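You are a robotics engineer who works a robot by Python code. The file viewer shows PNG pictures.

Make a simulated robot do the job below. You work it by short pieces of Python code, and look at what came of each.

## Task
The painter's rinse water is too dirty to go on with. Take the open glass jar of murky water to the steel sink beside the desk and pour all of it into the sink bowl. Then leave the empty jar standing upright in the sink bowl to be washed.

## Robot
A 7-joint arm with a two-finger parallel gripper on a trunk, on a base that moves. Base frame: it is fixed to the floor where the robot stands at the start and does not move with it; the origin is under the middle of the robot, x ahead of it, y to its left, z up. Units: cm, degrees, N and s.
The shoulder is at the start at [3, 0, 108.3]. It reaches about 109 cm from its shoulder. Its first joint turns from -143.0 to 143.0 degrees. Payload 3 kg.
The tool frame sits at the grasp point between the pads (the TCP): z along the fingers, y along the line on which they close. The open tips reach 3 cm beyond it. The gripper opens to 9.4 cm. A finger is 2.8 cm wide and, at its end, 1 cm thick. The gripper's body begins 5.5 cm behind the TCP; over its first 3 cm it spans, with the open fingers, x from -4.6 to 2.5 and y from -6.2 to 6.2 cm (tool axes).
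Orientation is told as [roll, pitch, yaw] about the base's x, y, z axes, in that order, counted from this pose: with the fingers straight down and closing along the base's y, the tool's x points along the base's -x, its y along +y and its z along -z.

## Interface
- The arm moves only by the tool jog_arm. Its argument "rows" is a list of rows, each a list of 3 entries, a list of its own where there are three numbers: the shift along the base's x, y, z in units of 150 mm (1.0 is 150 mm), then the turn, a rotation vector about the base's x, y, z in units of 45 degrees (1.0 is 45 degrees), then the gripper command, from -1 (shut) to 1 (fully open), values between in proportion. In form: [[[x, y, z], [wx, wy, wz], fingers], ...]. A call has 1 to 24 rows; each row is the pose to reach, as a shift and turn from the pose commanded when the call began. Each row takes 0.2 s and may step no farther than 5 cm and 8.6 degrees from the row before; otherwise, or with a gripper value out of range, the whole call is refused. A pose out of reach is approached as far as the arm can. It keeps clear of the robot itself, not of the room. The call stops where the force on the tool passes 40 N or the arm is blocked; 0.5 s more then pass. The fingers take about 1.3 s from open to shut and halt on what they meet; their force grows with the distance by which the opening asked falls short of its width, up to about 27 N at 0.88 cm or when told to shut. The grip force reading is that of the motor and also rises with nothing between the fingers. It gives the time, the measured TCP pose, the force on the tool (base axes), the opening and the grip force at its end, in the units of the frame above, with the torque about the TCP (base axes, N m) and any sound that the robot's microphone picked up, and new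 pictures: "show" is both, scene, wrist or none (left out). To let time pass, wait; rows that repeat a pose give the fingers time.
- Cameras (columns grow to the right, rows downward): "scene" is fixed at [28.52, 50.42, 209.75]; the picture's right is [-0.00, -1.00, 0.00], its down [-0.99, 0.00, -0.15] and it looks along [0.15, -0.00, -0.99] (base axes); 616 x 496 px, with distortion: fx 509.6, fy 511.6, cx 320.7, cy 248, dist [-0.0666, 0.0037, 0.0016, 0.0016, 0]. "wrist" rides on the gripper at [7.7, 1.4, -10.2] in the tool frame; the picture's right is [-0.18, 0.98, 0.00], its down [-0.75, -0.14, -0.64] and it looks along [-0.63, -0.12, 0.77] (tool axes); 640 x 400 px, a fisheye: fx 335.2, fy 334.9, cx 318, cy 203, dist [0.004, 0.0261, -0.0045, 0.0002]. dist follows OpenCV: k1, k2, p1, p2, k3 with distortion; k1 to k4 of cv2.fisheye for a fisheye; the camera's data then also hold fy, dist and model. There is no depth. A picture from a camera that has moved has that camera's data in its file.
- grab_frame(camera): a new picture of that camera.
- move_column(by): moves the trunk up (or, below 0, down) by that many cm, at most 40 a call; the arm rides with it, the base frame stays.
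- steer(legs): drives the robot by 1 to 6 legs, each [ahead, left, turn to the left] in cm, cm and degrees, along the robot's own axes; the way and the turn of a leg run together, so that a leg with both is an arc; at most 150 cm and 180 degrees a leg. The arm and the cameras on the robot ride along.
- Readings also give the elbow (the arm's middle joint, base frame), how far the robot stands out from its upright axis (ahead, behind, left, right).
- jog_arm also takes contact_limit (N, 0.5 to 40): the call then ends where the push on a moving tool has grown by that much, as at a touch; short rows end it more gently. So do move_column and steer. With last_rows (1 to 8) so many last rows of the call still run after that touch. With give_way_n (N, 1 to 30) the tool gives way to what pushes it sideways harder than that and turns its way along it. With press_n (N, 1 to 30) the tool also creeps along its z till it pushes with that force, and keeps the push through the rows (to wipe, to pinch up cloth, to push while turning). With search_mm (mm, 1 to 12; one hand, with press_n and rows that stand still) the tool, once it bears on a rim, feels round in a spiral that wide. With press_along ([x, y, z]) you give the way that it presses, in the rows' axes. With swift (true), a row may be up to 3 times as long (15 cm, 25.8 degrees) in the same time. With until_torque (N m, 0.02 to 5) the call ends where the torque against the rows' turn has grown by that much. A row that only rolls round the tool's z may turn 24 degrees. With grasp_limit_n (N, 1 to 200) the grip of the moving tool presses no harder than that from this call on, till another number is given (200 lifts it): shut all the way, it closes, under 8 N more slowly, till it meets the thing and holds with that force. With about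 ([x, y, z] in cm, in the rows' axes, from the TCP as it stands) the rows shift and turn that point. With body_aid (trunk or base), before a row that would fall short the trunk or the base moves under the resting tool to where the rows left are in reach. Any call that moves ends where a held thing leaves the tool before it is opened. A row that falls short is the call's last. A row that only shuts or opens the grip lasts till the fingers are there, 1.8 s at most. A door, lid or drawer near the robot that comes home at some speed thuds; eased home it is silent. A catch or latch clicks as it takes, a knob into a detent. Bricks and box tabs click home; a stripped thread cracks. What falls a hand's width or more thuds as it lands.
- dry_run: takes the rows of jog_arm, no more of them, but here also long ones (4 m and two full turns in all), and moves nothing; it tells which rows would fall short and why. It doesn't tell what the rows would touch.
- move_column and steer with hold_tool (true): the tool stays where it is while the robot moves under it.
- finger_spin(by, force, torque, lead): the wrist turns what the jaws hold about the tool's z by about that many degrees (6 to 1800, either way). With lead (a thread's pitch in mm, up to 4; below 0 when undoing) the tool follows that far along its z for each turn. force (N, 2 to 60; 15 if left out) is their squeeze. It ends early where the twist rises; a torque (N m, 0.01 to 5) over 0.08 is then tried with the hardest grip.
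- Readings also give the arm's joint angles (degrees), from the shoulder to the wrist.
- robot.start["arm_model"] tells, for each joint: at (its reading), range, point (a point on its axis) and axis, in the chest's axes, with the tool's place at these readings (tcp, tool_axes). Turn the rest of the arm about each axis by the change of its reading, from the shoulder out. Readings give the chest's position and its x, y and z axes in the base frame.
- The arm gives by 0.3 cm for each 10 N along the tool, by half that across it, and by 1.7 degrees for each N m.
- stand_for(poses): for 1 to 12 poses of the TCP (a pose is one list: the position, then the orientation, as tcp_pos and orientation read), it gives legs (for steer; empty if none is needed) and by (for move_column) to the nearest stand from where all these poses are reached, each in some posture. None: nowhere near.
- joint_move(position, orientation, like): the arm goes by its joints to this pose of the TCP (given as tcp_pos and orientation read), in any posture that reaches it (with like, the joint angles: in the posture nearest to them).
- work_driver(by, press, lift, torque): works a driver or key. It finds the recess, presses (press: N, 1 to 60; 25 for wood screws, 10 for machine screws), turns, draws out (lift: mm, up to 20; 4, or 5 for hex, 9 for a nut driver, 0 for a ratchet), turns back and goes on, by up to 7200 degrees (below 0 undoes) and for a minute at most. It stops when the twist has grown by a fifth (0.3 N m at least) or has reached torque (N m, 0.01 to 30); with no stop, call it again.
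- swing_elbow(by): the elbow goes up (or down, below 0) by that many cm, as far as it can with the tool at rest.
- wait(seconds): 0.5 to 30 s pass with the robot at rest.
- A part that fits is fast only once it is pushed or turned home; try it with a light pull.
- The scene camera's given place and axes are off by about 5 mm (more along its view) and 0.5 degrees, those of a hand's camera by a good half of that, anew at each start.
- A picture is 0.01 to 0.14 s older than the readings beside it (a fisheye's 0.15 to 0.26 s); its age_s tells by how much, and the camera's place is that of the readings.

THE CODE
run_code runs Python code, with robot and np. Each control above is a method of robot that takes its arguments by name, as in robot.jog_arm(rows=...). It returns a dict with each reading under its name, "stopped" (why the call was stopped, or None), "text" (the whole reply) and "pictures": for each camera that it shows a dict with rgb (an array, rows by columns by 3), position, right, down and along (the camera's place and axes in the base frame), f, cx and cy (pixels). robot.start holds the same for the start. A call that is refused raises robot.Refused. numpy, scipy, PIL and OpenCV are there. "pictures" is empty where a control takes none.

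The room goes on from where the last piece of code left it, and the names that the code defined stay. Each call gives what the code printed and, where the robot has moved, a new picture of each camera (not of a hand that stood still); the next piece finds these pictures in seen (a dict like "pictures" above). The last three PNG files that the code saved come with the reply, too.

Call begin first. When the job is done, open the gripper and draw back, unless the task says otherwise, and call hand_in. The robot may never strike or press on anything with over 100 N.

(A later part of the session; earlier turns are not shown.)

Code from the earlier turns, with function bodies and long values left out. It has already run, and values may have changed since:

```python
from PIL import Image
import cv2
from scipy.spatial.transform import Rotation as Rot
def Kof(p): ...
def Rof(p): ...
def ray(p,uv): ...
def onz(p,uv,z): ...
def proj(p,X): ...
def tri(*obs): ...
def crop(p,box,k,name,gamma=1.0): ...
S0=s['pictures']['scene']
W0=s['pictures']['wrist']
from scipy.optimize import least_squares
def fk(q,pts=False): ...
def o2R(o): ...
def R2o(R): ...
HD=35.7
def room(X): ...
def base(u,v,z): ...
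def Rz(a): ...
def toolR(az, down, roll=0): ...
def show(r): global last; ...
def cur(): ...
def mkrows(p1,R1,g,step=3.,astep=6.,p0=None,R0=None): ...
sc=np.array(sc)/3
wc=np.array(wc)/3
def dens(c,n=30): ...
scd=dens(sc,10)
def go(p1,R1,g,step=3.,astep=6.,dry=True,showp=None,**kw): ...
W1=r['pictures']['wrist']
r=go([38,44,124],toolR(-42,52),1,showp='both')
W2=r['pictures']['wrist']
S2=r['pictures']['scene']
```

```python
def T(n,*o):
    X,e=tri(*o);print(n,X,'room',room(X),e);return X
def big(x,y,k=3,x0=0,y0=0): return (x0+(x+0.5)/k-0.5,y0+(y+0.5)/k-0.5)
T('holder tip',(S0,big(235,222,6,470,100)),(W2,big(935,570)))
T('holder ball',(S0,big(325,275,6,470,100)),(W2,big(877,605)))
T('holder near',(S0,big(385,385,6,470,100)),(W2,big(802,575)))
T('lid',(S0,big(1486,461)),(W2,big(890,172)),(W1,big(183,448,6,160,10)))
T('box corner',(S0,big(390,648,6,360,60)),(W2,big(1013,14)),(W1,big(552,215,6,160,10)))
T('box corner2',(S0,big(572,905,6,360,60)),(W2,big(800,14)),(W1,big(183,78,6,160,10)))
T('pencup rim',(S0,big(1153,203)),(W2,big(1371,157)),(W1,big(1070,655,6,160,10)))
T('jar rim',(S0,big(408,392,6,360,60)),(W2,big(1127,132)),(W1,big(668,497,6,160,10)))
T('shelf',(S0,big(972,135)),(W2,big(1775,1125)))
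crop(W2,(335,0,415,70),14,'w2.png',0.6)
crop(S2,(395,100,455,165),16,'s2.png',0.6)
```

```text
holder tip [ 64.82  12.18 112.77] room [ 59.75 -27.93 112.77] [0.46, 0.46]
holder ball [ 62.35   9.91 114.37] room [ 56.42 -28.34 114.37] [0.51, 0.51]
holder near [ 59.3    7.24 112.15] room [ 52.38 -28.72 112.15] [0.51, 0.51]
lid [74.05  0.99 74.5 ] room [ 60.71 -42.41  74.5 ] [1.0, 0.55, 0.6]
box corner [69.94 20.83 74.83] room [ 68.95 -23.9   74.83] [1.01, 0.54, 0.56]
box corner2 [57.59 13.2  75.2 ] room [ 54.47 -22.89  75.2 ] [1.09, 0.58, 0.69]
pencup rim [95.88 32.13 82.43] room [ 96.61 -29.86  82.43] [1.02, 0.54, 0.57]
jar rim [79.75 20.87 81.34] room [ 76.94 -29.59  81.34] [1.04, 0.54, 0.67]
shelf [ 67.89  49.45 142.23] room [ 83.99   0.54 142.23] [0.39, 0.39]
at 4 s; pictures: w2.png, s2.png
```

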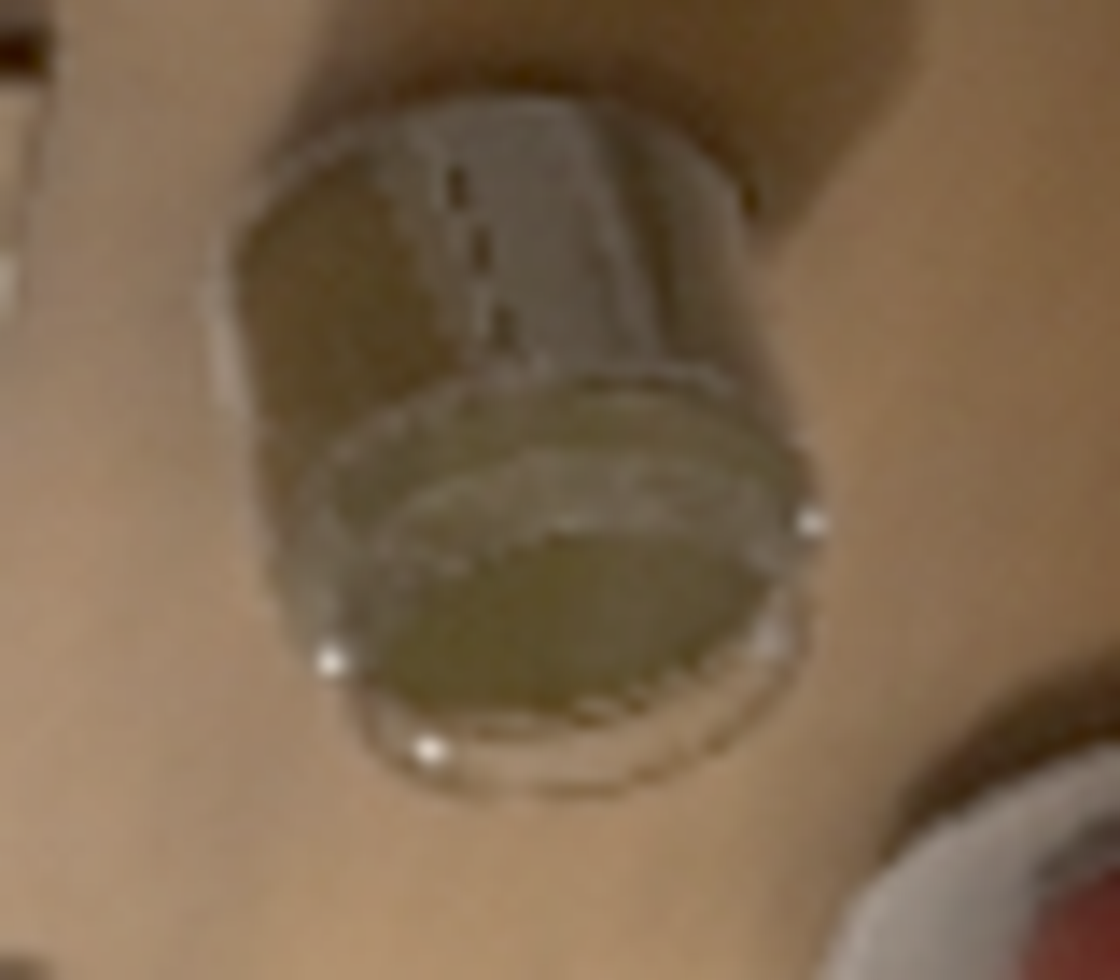

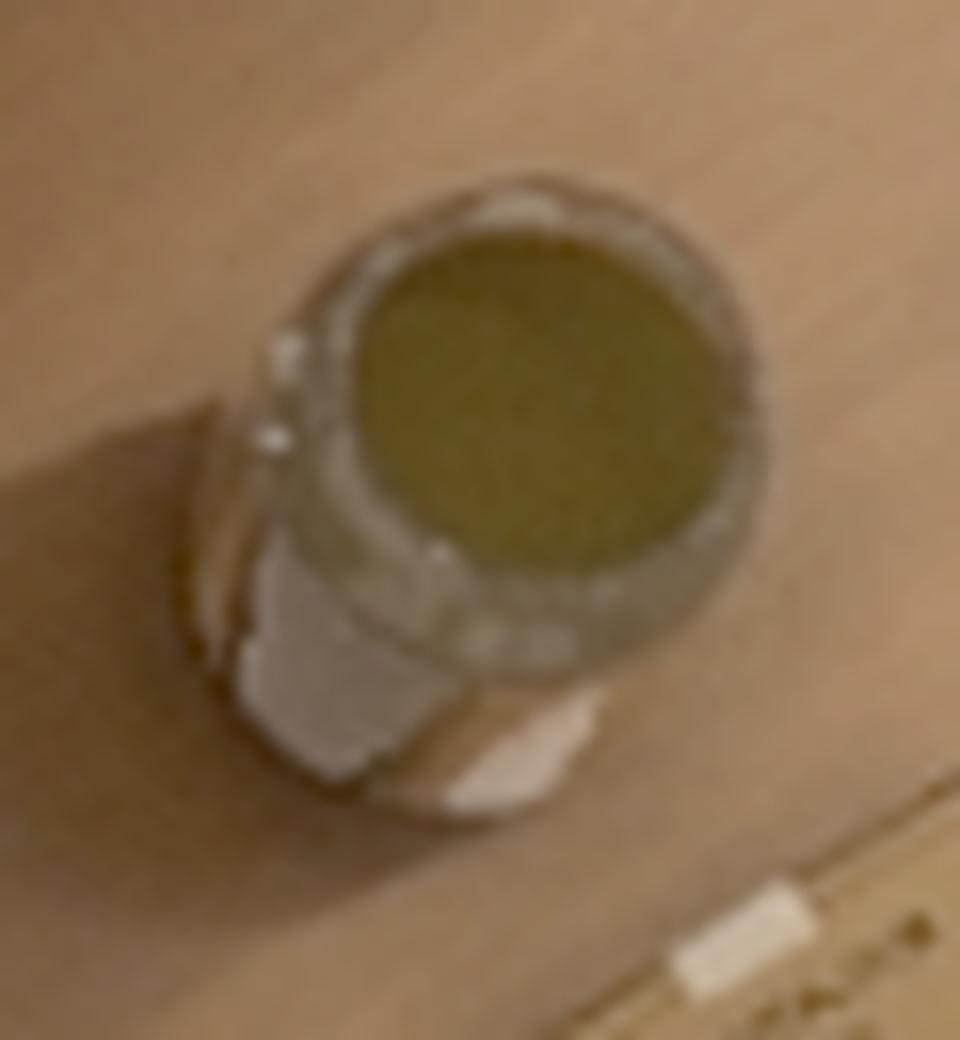

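```python
print('room corner',room(onz(W2,big(120,437),0)))
T('jar rim w',(W2,big(578,650,14,335,0)),(W1,big(668,497,6,160,10)))
for az in (-35,-45,-55):
  for dn in (30,40):
    R=toolR(HD+az,dn)
    print(az,dn,robot.stand_for(poses=[[79.5,20.5,79]+list(R2o(R))])['text'])
```

```text
room corner [-166.19 -201.34    0.  ]
jar rim w [80.24 19.97 81.  ] room [ 76.81 -30.61  81.  ] [0.03, 0.03]
-35 30 legs: []
by: 0.0
-35 40 legs: []
by: 0.0
-45 30 legs: []
by: 0.0
-45 40 legs: []
by: 0.0
-55 30 legs: []
by: 0.0
-55 40 legs: []
by: 0.0
at 4 s; pictures: scene, wrist
```

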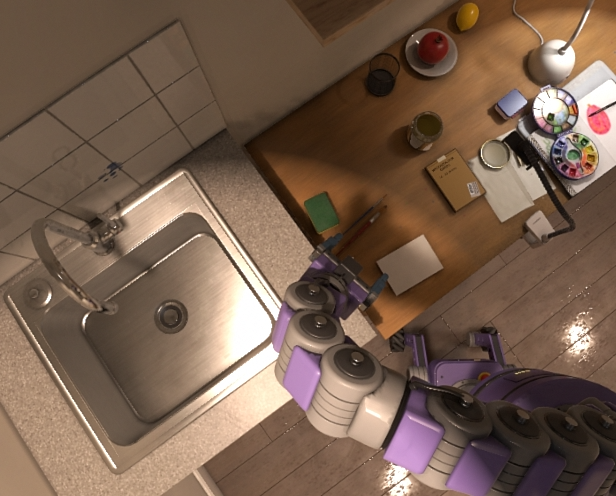

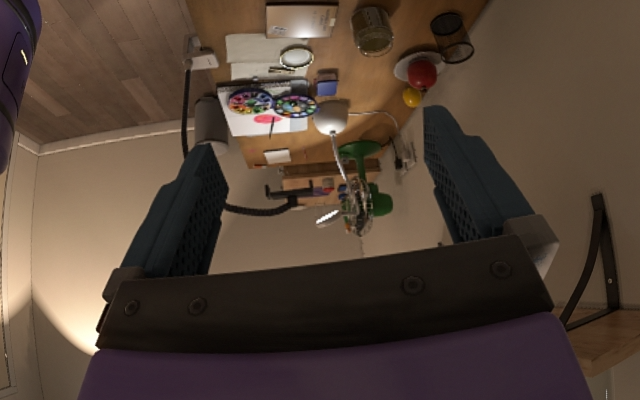

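```python
r=show(robot.steer(legs=[[0,0,35.6]],hold_tool=True))
print(r['text'])
```

```text
stop None t 9.7 tcp [38.03, 43.91, 123.96] room [ 56.51  13.47 123.96] ori [0.1, -37.9, -42.4] F [-0.3, -0.1, -0.6] T [0.02, -0.02, 0.03] gap 9.36 0.0 
 q [-18.6, 13.0, -10.1, 15.2, -20.2, 30.3, 109.8] elbow [15.33, 35.72, 151.23] base [0.21, -0.11, 35.4] trunk [-17.5, 21.5] out [62.8, 28.9, 34.5, 25.8]
t: 9.7
tcp_pos: [38.03, 43.91, 123.96]
orientation: [0.1, -37.9, -42.4]
force: [-0.3, -0.1, -0.6]
wrist_torque: [0.02, -0.02, 0.03]
finger_gap: 9.36
grip_force: 0.0
joint angles: [-18.6, 13.0, -10.1, 15.2, -20.2, 30.3, 109.8]
elbow: [15.33, 35.72, 151.23]
trunk travel left (down, up): [-17.5, 21.5]
robot x, y, heading: [0.21, -0.11, 35.4]
stands out: [62.8, 28.9, 34.5, 25.8]
chest position: [0.12, 0.41, 116.84]
chest axes: [[0.8146, 0.58, -0.0022], [-0.58, 0.8146, -0.0022], [0.0005, 0.003, 1.0]]
at 10 s; pictures: scene, wrist
```

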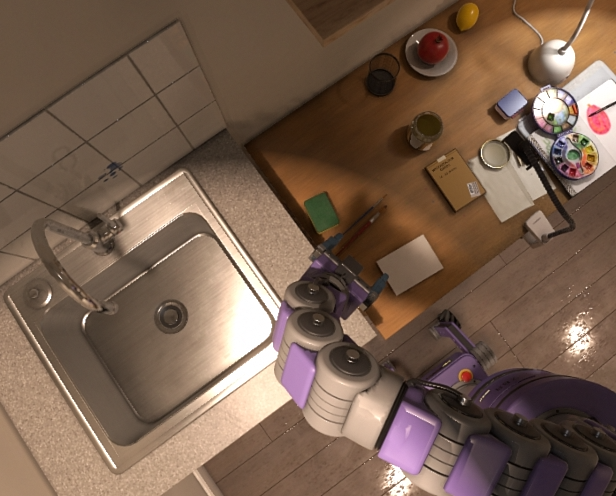

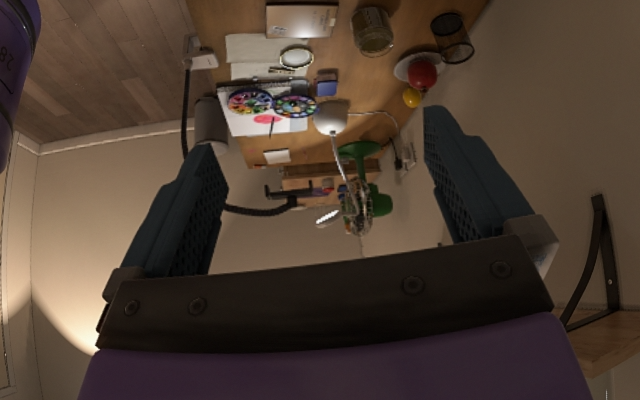

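```python
r=show(robot.steer(legs=[[7,11,0]],hold_tool=True))
J=np.array([80.0,20.2,78.0])
Rg=toolR(HD-50,38)
zt=Rg[:,2]
pre=J-zt*24+np.array([0,0,6])
print(pre,room(pre))
p0,R0=cur()
rows=mkrows(pre,Rg,1,2.5,5)
print(len(rows),robot.dry_run(rows=rows)['text'])
rows2=rows[-1:]+mkrows(J,Rg,1,100,100)
print(robot.dry_run(rows=rows2)['text'])
```

```text
stop None t 13.1 tcp [38.12, 44.0, 123.98] room [ 56.63  13.49 123.98] ori [0.0, -37.9, -42.2] F [0.1, 0.1, 0.5] T [-0.02, 0.01, -0.01] gap 9.36 0.0 
 q [-15.4, 6.9, -9.7, 23.9, -20.5, 23.4, 107.6] elbow [12.95, 40.83, 155.05] base [-1.02, 13.16, 35.5] trunk [-17.5, 21.5] out [55.8, 29.9, 26.9, 25.5]
[61.67 24.87 98.78] [ 64.6  -15.79  98.78]
16 every row is in reach
every row is in reach
at 13 s; pictures: scene, wrist
```

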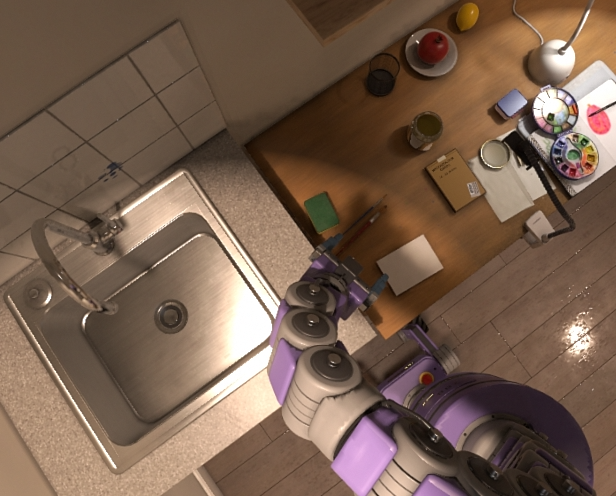

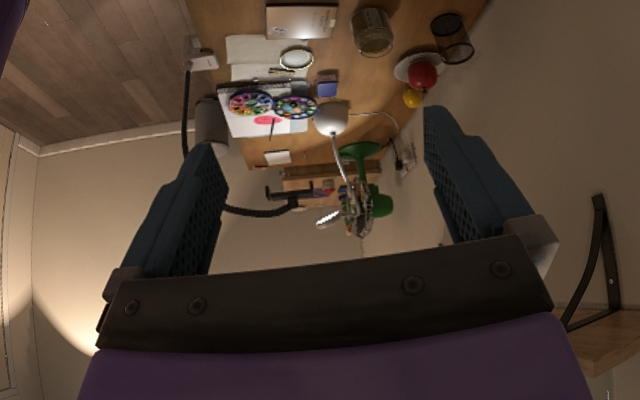

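```python
r=go(base(62,-6,102),Rg,1,2.5,4,showp='both',contact_limit=10)
W3=r['pictures']['wrist'];S3=r['pictures']['scene']
crop(W3,(0,0,640,400),3,'w2.png',0.6)
```

```text
stop None t 26.4 tcp [53.77, 31.28, 102.11] room [ 61.92  -5.98 102.11] ori [0.2, -51.9, -14.6] F [-0.7, 0.5, -0.1] T [-0.02, -0.01, -0.02] gap 9.36 0.1 
 q [11.2, 13.5, -35.1, 32.0, 33.6, -3.5, 63.6] elbow [20.23, 42.62, 131.4] base [-1.03, 13.15, 35.5] trunk [-17.5, 21.5] out [61.4, 29.8, 26.9, 25.6]
at 26 s; pictures: scene, wrist, w2.png
```

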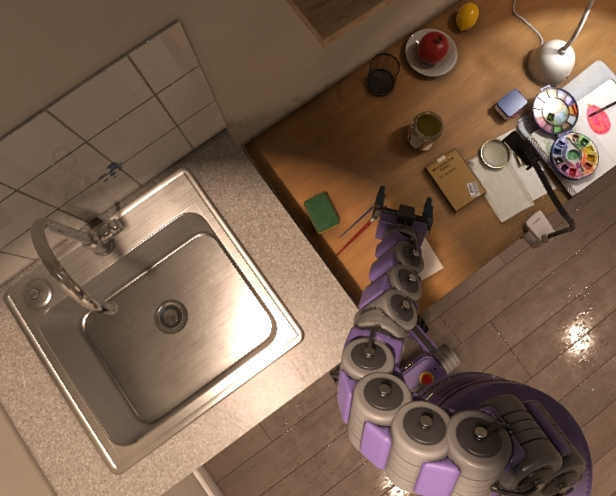

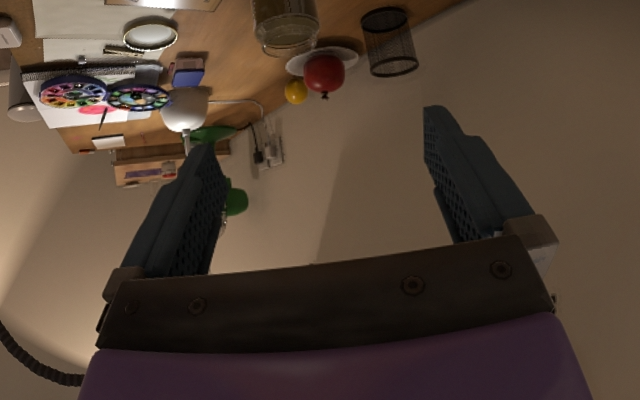

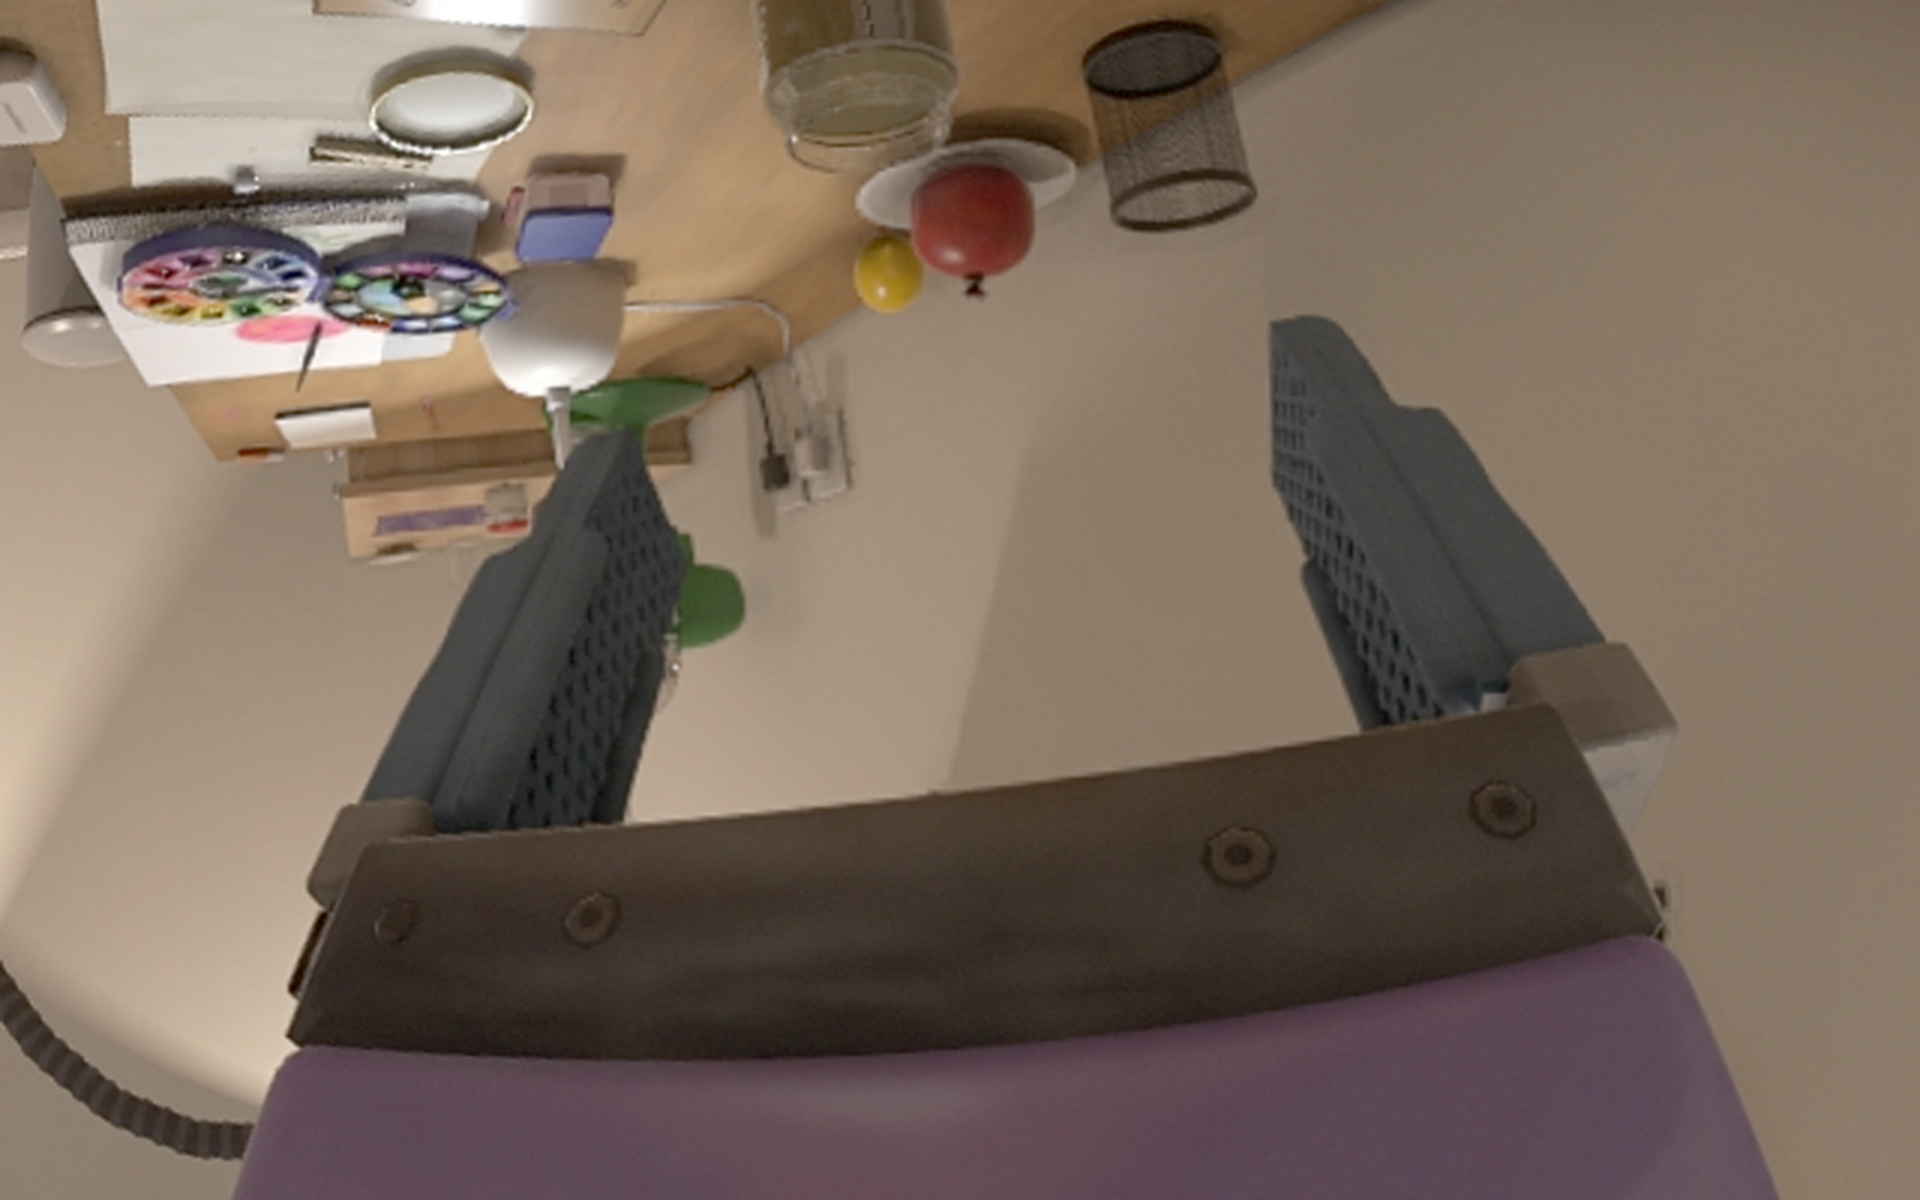

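```python
r=go(J-zt*16+np.array([0,0,1.0]),Rg,1,1.5,4,showp='both',contact_limit=8)
W4=r['pictures']['wrist'];S4=r['pictures']['scene']
W4=robot.grab_frame(camera='wrist')['pictures']['wrist']
crop(W4,(200,0,420,180),6,'w2.png',0.6)
```

```text
stop None t 35.9 tcp [67.87, 23.32, 88.65] room [ 68.72 -20.67  88.65] ori [0.2, -51.8, -14.7] F [0.6, 0.0, -0.6] T [-0.02, 0.02, 0.01] gap 9.36 0.1 
 q [38.4, 23.1, -22.0, 23.1, 57.8, -11.1, -3.2] elbow [40.96, 29.67, 124.37] base [-1.03, 13.15, 35.5] trunk [-17.0, 22.0] out [68.3, 29.7, 26.8, 37.5]
at 36 s; pictures: scene, wrist, w2.png
```

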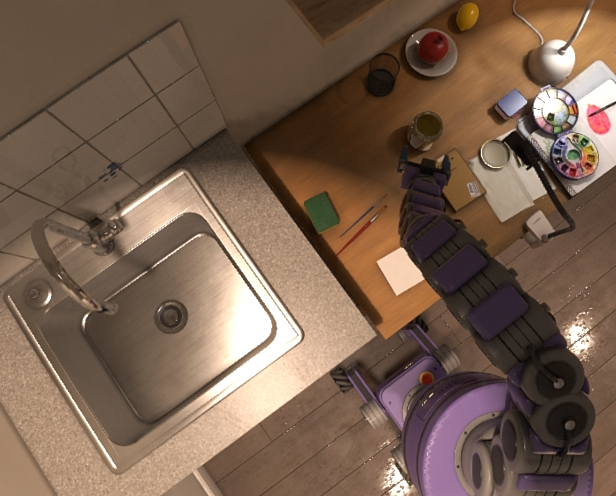

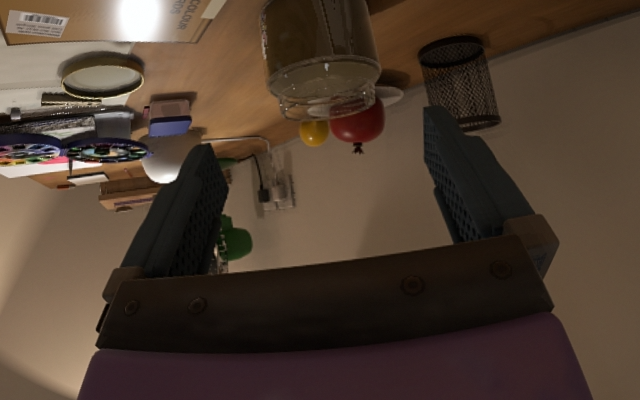

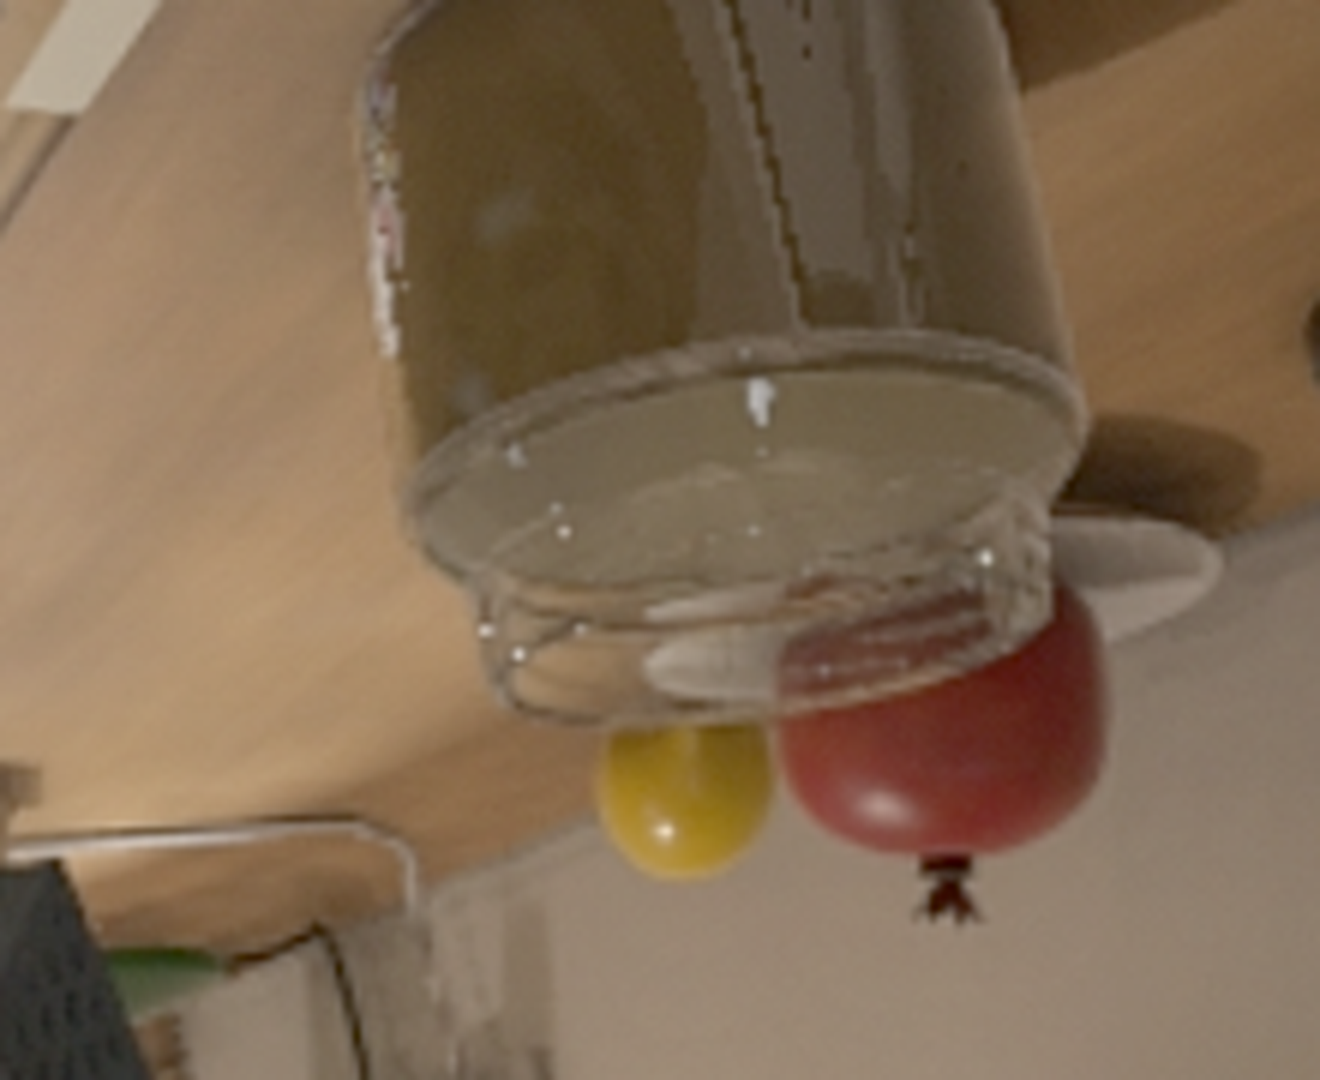

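```python
edges=[(W4,big(x,y,6,200,0),sg) for x,y,sg in [(358,130,1),(383,350,1),(400,480,1),(1017,70,-1),(1062,300,-1),(1086,400,-1)]]
edges+=[(W3,big(x,y),sg) for x,y,sg in [(755,40,1),(761,85,1),(947,10,-1),(958,70,-1)]]
edges+=[(W2,big(x,y,14,335,0),sg) for x,y,sg in [(203,270,1),(262,540,1),(752,230,-1),(817,490,-1)]]
edges+=[(W1,big(x,y,6,160,10),sg) for x,y,sg in [(557,400,1),(778,410,-1)]]
def res(x):
    out=[]
    for p,uv,sg in edges:
        o,d=ray(p,uv);n=np.array([-d[1],d[0]]);n/=np.linalg.norm(n)
        out.append((np.dot(x[:2]-o[:2],n)-sg*x[2])*30/np.linalg.norm(x[:2]-o[:2]))
    return out
f=least_squares(res,[80,20,4]);print(f.x,np.array(res(f.x)))
cx,cy,Rj=f.x
def zat(p,uv,r,near):
    o,d=ray(p,uv);h=np.hypot(*d[:2]);t=np.dot([cx-o[0],cy-o[1]],d[:2]/h)+(-r if near else r)
    return round(o[2]+d[2]*t/h,2)
print('base',zat(W2,big(490,92,14,335,0),Rj-.3,1),zat(W1,big(670,278,6,160,10),Rj-.3,1))
print('rim far',zat(W4,big(780,718,6,200,0),3.3,0),zat(W3,big(872,172),3.3,0),zat(W2,big(600,797,14,335,0),3.3,0),zat(W1,big(668,565,6,160,10),3.3,0))
print('shoulder near',zat(W4,big(745,345,6,200,0),Rj,1))
T('box c',(W4,big(75,118,6,200,0)),(W2,big(990,80)))
T('pom',(W4,big(945,900,6,200,0)),(W3,big(975,288)),(W1,big(815,825,6,160,10)))
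T('box far',(W4,(198,43)),(W3,big(642,35)),(W2,big(990,113)),(W1,big(425,380,6,160,10)))
def circ(c,r,z): 
    a=np.linspace(0,2*np.pi,60);return np.c_[c[0]+r*np.cos(a),c[1]+r*np.sin(a),a*0+z]
def overlay(p,curves,box,k,name,gamma=0.6):
    crop(p,box,k,name,gamma);a=np.array(Image.open(name))
    for c in curves:
        uv=(proj(p,c)-box[:2]+0.5)*k-0.5
        cv2.polylines(a,[uv.round().astype(np.int32)],False,(0,255,255),1)
    Image.fromarray(a).save(name)
```

```text
[78.48 20.95  4.21] [-0.09 -0.08 -0.09 -0.09  0.01 -0.03  0.22  0.18  0.16  0.15 -0.03 -0.02 -0.15 -0.04  0.08  0.01]
base 74.32 74.81
rim far 82.8 82.95 82.93 83.43
shoulder near 80.49
box c [70.45 16.9  77.61] room [ 67.07 -27.39  77.61] [0.37, 0.37]
pom [103.56  16.53  82.93] room [ 93.75 -47.01  82.93] [0.12, 0.19, 0.1]
box far [74.98 12.01 75.38] room [ 67.9  -34.    75.38] [0.4, 0.09, 0.21, 0.16]
at 36 s; pictures: none, as the robot has not moved
```

```python
C=np.array([cx,cy,78.0]);G=C-0.8*zt
r=go(G-zt*8,Rg,1,1.0,4,contact_limit=5)
r=show(robot.wait(seconds=0.5))
W5=robot.grab_frame(camera='wrist')['pictures']['wrist']
p0,R0=cur()
def tl(P): return np.array(P)@R0.T+p0
fing=[tl([[1.4,sg*4.68,z] for z in np.linspace(-4,3,10)]+[[-1.4,sg*4.68,z] for z in np.linspace(3,-4,10)]) for sg in (1,-1)]
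overlay(W5,[circ(C,Rj,74.5),circ(C,Rj,80.5),circ(C,3.4,83)]+fing,(120,0,560,300),4,'w2.png')
```

```text
stop None t 38.9 tcp [71.7, 22.71, 83.45] room [ 71.48 -23.4   83.45] ori [0.2, -52.1, -14.2] F [-1.2, 0.4, -0.1] T [0.01, 0.0, 0.04] gap 9.36 0.0 
 q [39.2, 27.2, -16.4, 19.6, 54.9, -12.2, -15.6] elbow [44.76, 25.86, 118.97] base [-1.02, 13.15, 35.5] trunk [-17.0, 22.0] out [71.0, 29.7, 26.8, 40.3]
stop None t 39.5 tcp [71.73, 22.74, 83.48] room [ 71.52 -23.39  83.48] ori [-0.6, -52.2, -13.4] F [0.3, -1.0, 0.6] T [0.0, -0.02, 0.02] gap 9.36 0.1 
 q [38.7, 27.3, -16.1, 19.6, 55.2, -12.2, -16.5] elbow [44.6, 26.0, 118.94] base [-1.03, 13.15, 35.5] trunk [-17.0, 22.0] out [71.0, 29.7, 26.8, 40.3]
at 39 s; pictures: scene, wrist, w2.png
```

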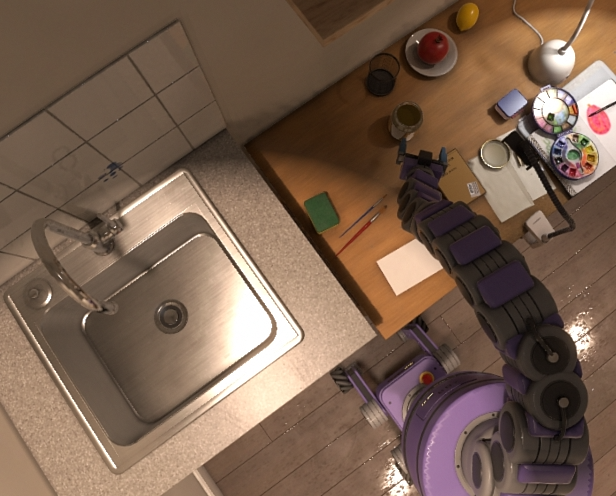

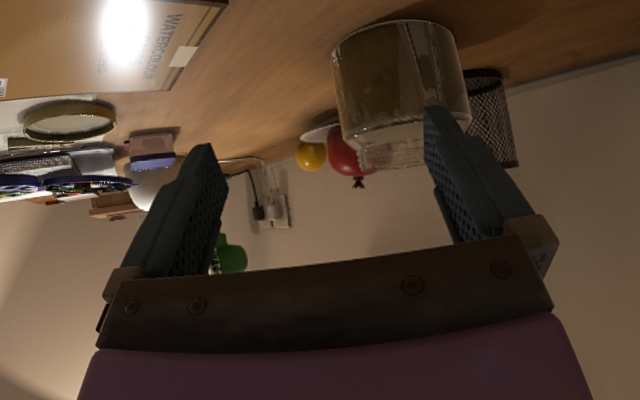

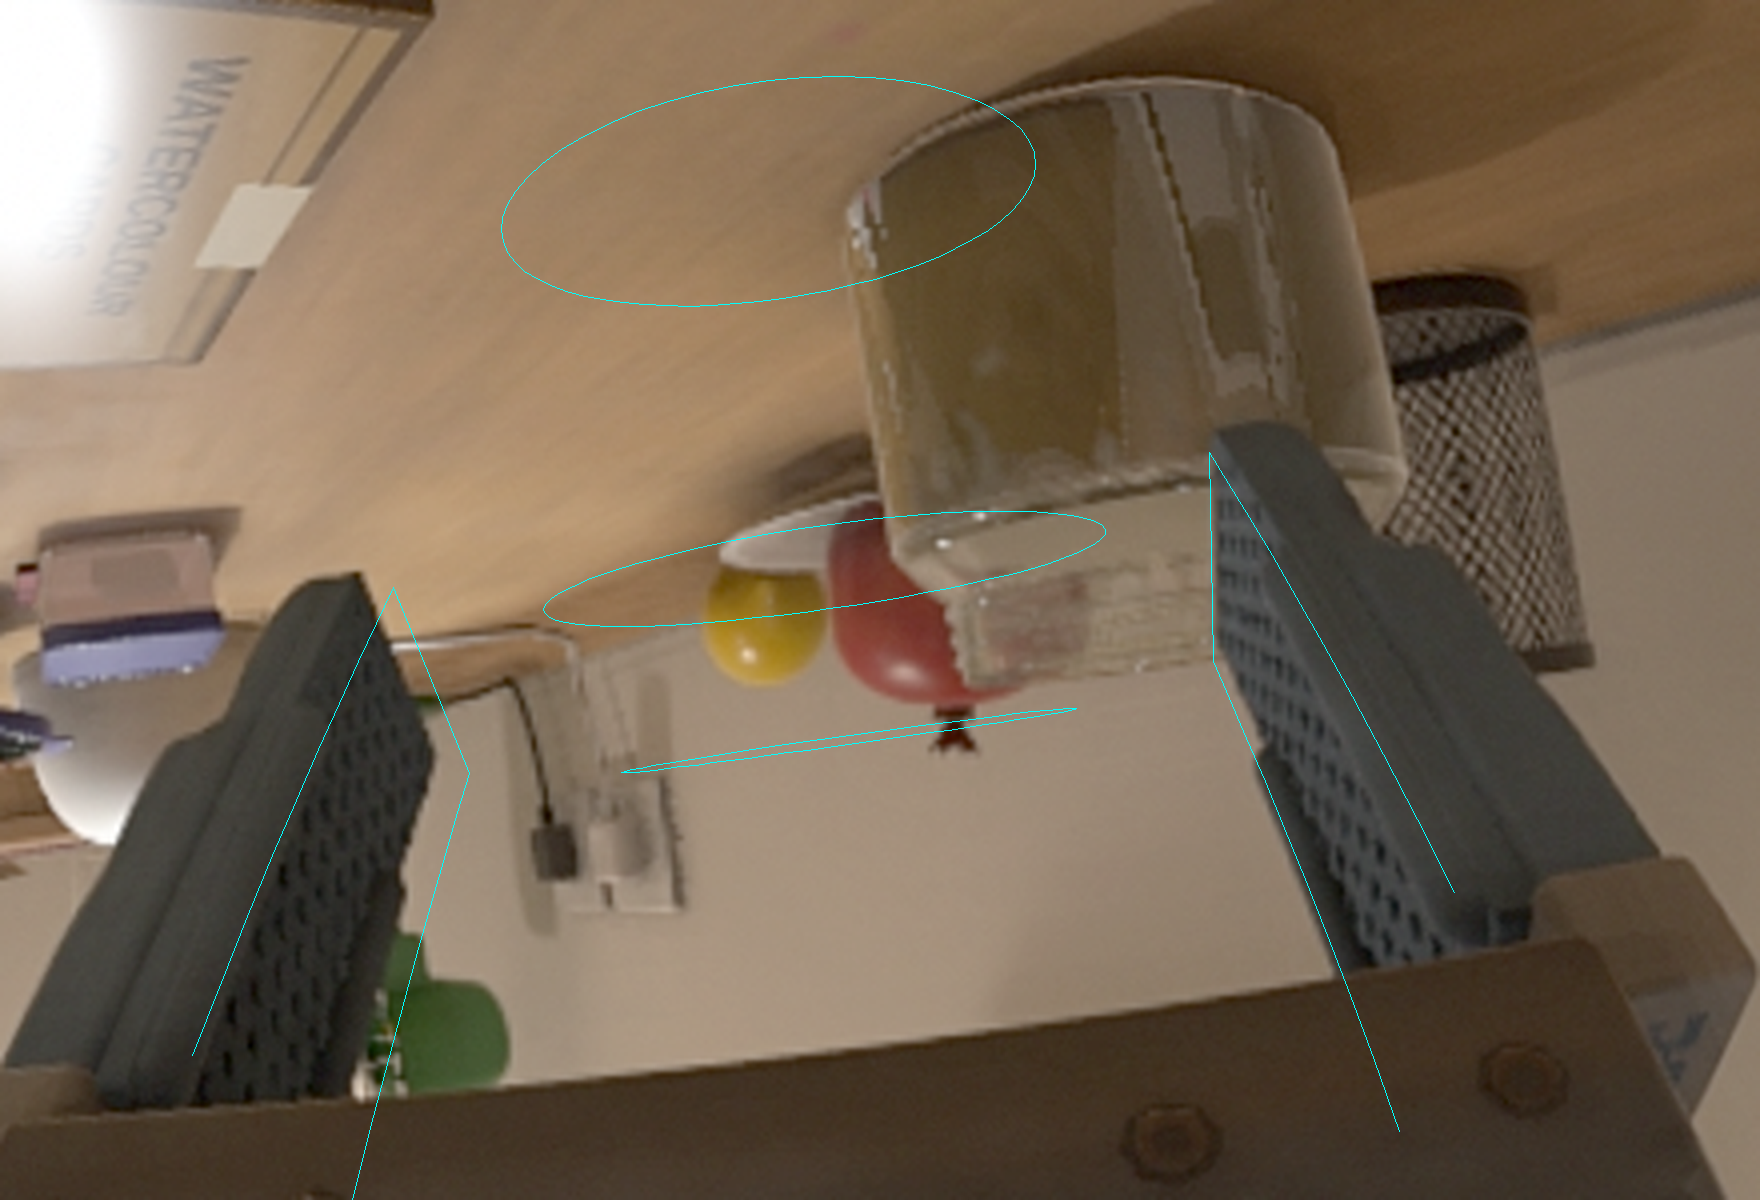

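```python
r=show(robot.wait(seconds=2))
W6=robot.grab_frame(camera='wrist')['pictures']['wrist'];S6=robot.grab_frame(camera='scene')['pictures']['scene']
print(np.abs(W6['rgb'].astype(float)-W5['rgb']).mean())
box=(350,60,490,200)
crop(S4,box,6,'a.png',0.6);crop(S6,box,6,'b.png',0.6)
Image.fromarray(np.hstack([np.array(Image.open('a.png')),np.array(Image.open('b.png'))])).save('s2.png')
crop(W6,(300,0,520,200),6,'w2.png',0.6)
```

```text
stop None t 41.5 tcp [71.71, 22.68, 83.49] room [ 71.47 -23.43  83.49] ori [-0.5, -52.2, -13.5] F [-0.1, 0.8, -0.2] T [0.02, 0.0, -0.04] gap 9.36 0.0 
 q [38.7, 27.3, -16.0, 19.5, 55.2, -12.2, -16.6] elbow [44.6, 26.0, 118.94] base [-1.02, 13.15, 35.5] trunk [-17.0, 22.0] out [71.0, 29.7, 26.8, 40.3]
3.2034921875
at 41 s; pictures: scene, wrist, b.png, s2.png, w2.png
```

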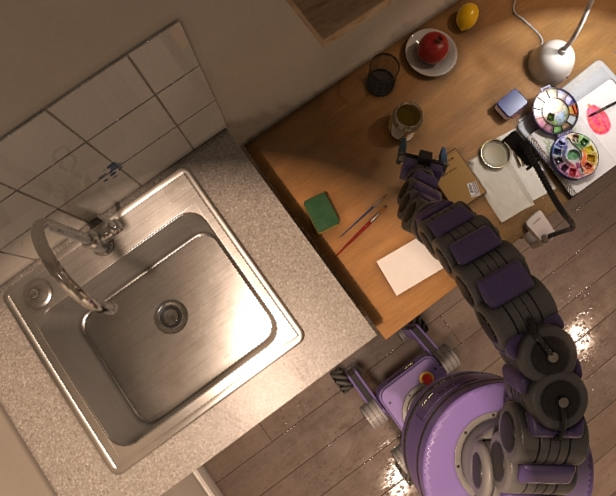

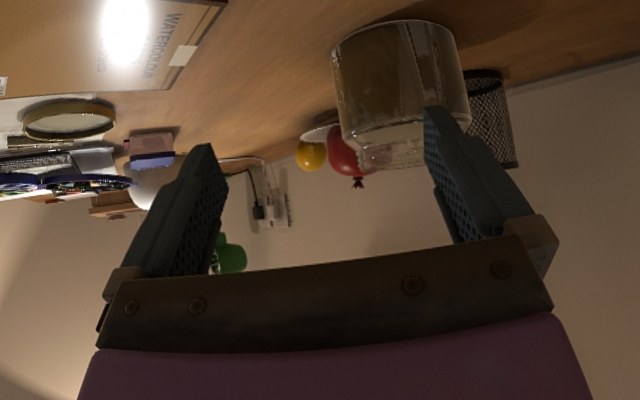

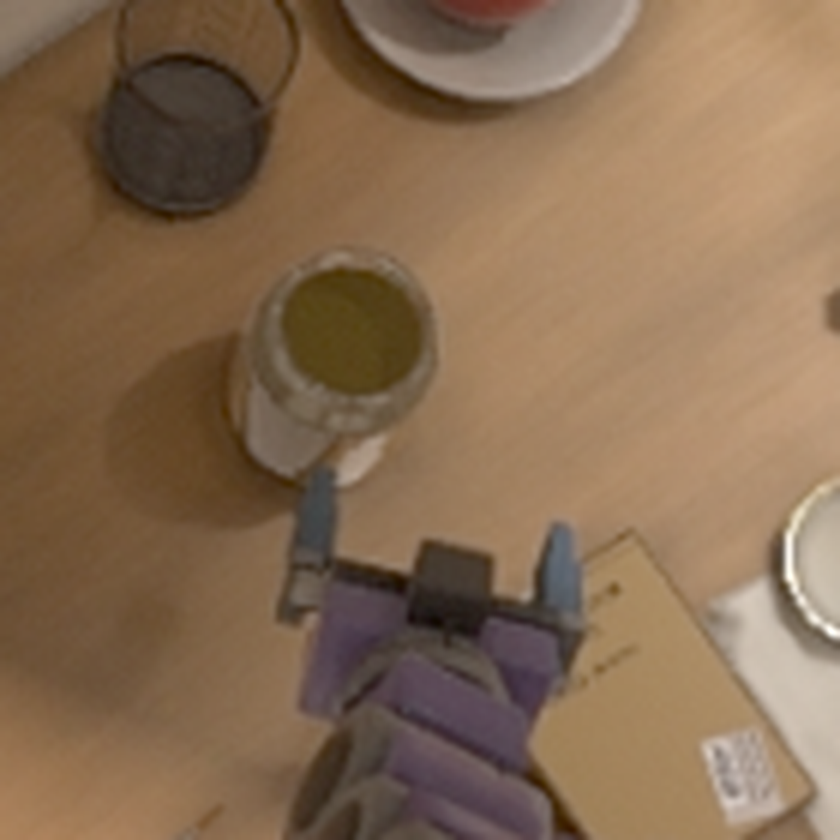

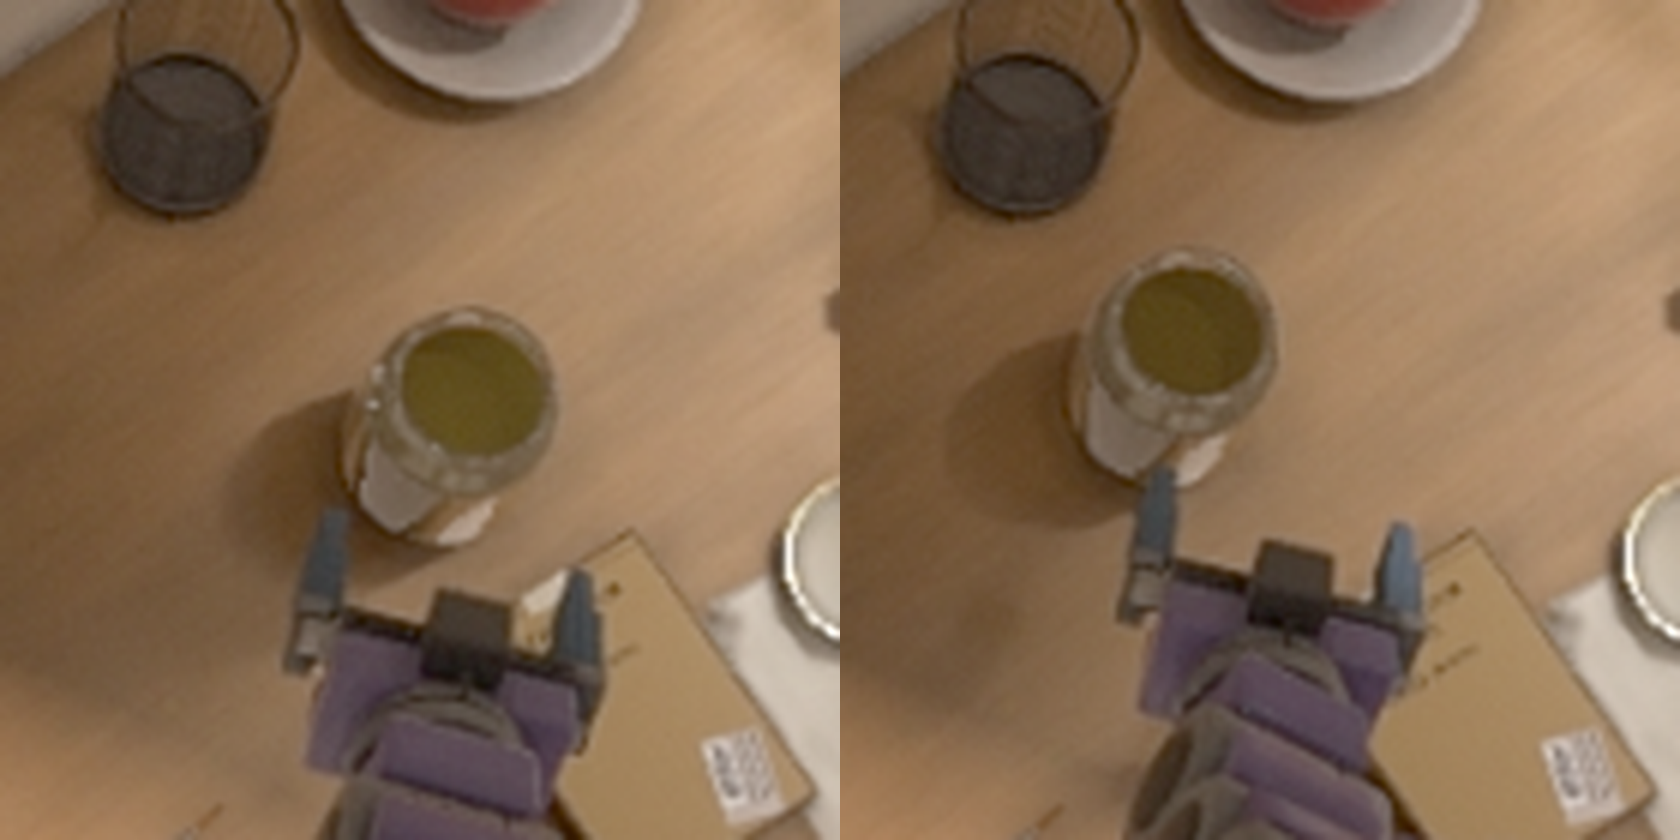

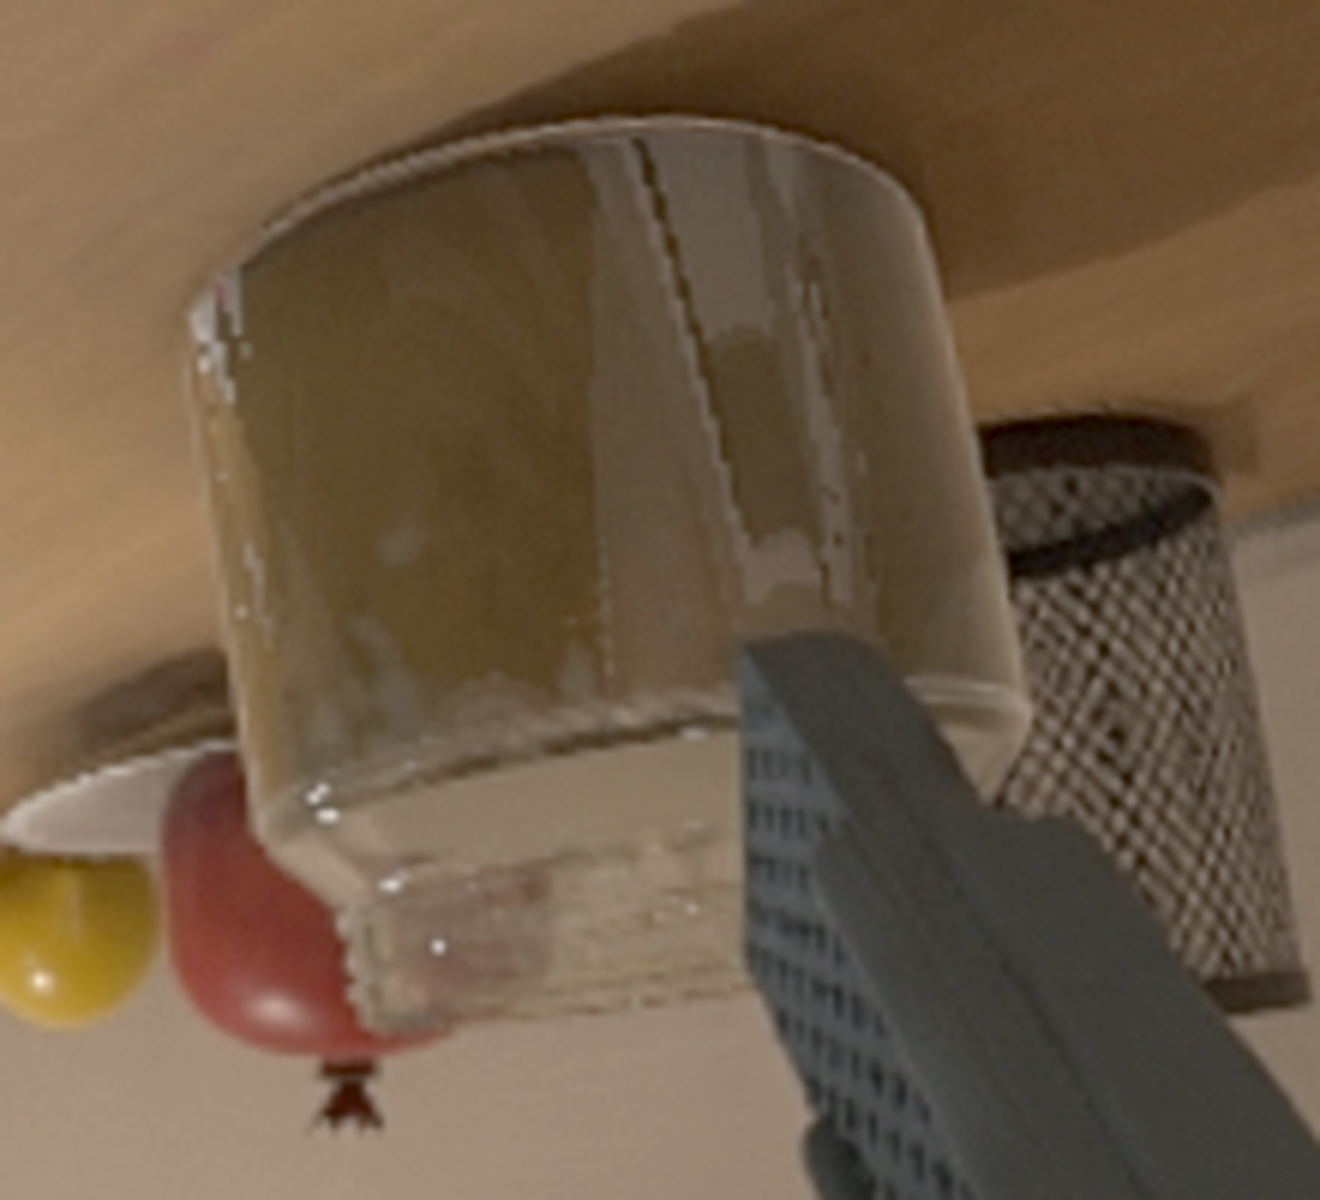

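```python
print('scene shift',onz(S6,big(352,332,6,350,60),83)-onz(S4,big(472,391,6,350,60),83))
edges=[(W6,big(x,y,6,300,0),sg) for x,y,sg in [(187,350,1),(215,580,1),(250,810,1),(925,230,-1),(980,450,-1),(1030,700,-1)]]
f=least_squares(lambda x:res(np.r_[x,Rj]),[81,26]);print(f.x,f.fun)
cx,cy=f.x
print('base',zat(W6,big(570,122,6,300,0),Rj-.1,1),'rim',zat(W6,big(650,1008,6,300,0),0,1),'shoulder',zat(W6,big(640,735,6,300,0),Rj,1))
C=np.array([cx,cy,78.0]);G=C-0.8*zt
r=go(G-zt*9.5,Rg,1,1.0,4,contact_limit=5)
r=show(robot.wait(seconds=0.5))
W7=robot.grab_frame(camera='wrist')['pictures']['wrist']
overlay(W7,[circ(C,Rj,74.5),circ(C,Rj,80.5),circ(C,3.4,83)],(160,0,480,240),5,'w2.png')
```

```text
scene shift [2.72 5.17 0.  ]
[81.15 25.66] [-0.1   0.04  0.06  0.   -0.01  0.01]
base 74.46 rim 82.57 shoulder 80.37
stop None t 44.1 tcp [73.25, 27.45, 84.27] room [ 75.5  -20.45  84.27] ori [0.3, -51.8, -14.6] F [0.2, -0.6, 0.4] T [0.02, 0.01, -0.02] gap 9.36 0.1 
 q [28.9, 27.7, -10.8, 18.0, 62.4, -11.6, -25.9] elbow [44.77, 29.91, 119.5] base [-1.02, 13.15, 35.4] trunk [-17.0, 22.0] out [75.1, 29.7, 26.8, 37.2]
stop None t 44.6 tcp [73.29, 27.47, 84.24] room [ 75.55 -20.46  84.24] ori [0.3, -51.8, -14.6] F [0.8, -1.0, -0.4] T [0.02, 0.05, 0.02] gap 9.36 0.0 
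 q [28.9, 27.7, -10.8, 18.0, 62.4, -11.6, -25.9] elbow [44.77, 29.91, 119.5] base [-1.02, 13.15, 35.5] trunk [-17.0, 22.0] out [75.2, 29.7, 26.8, 37.2]
at 45 s; pictures: scene, wrist, w2.png
```

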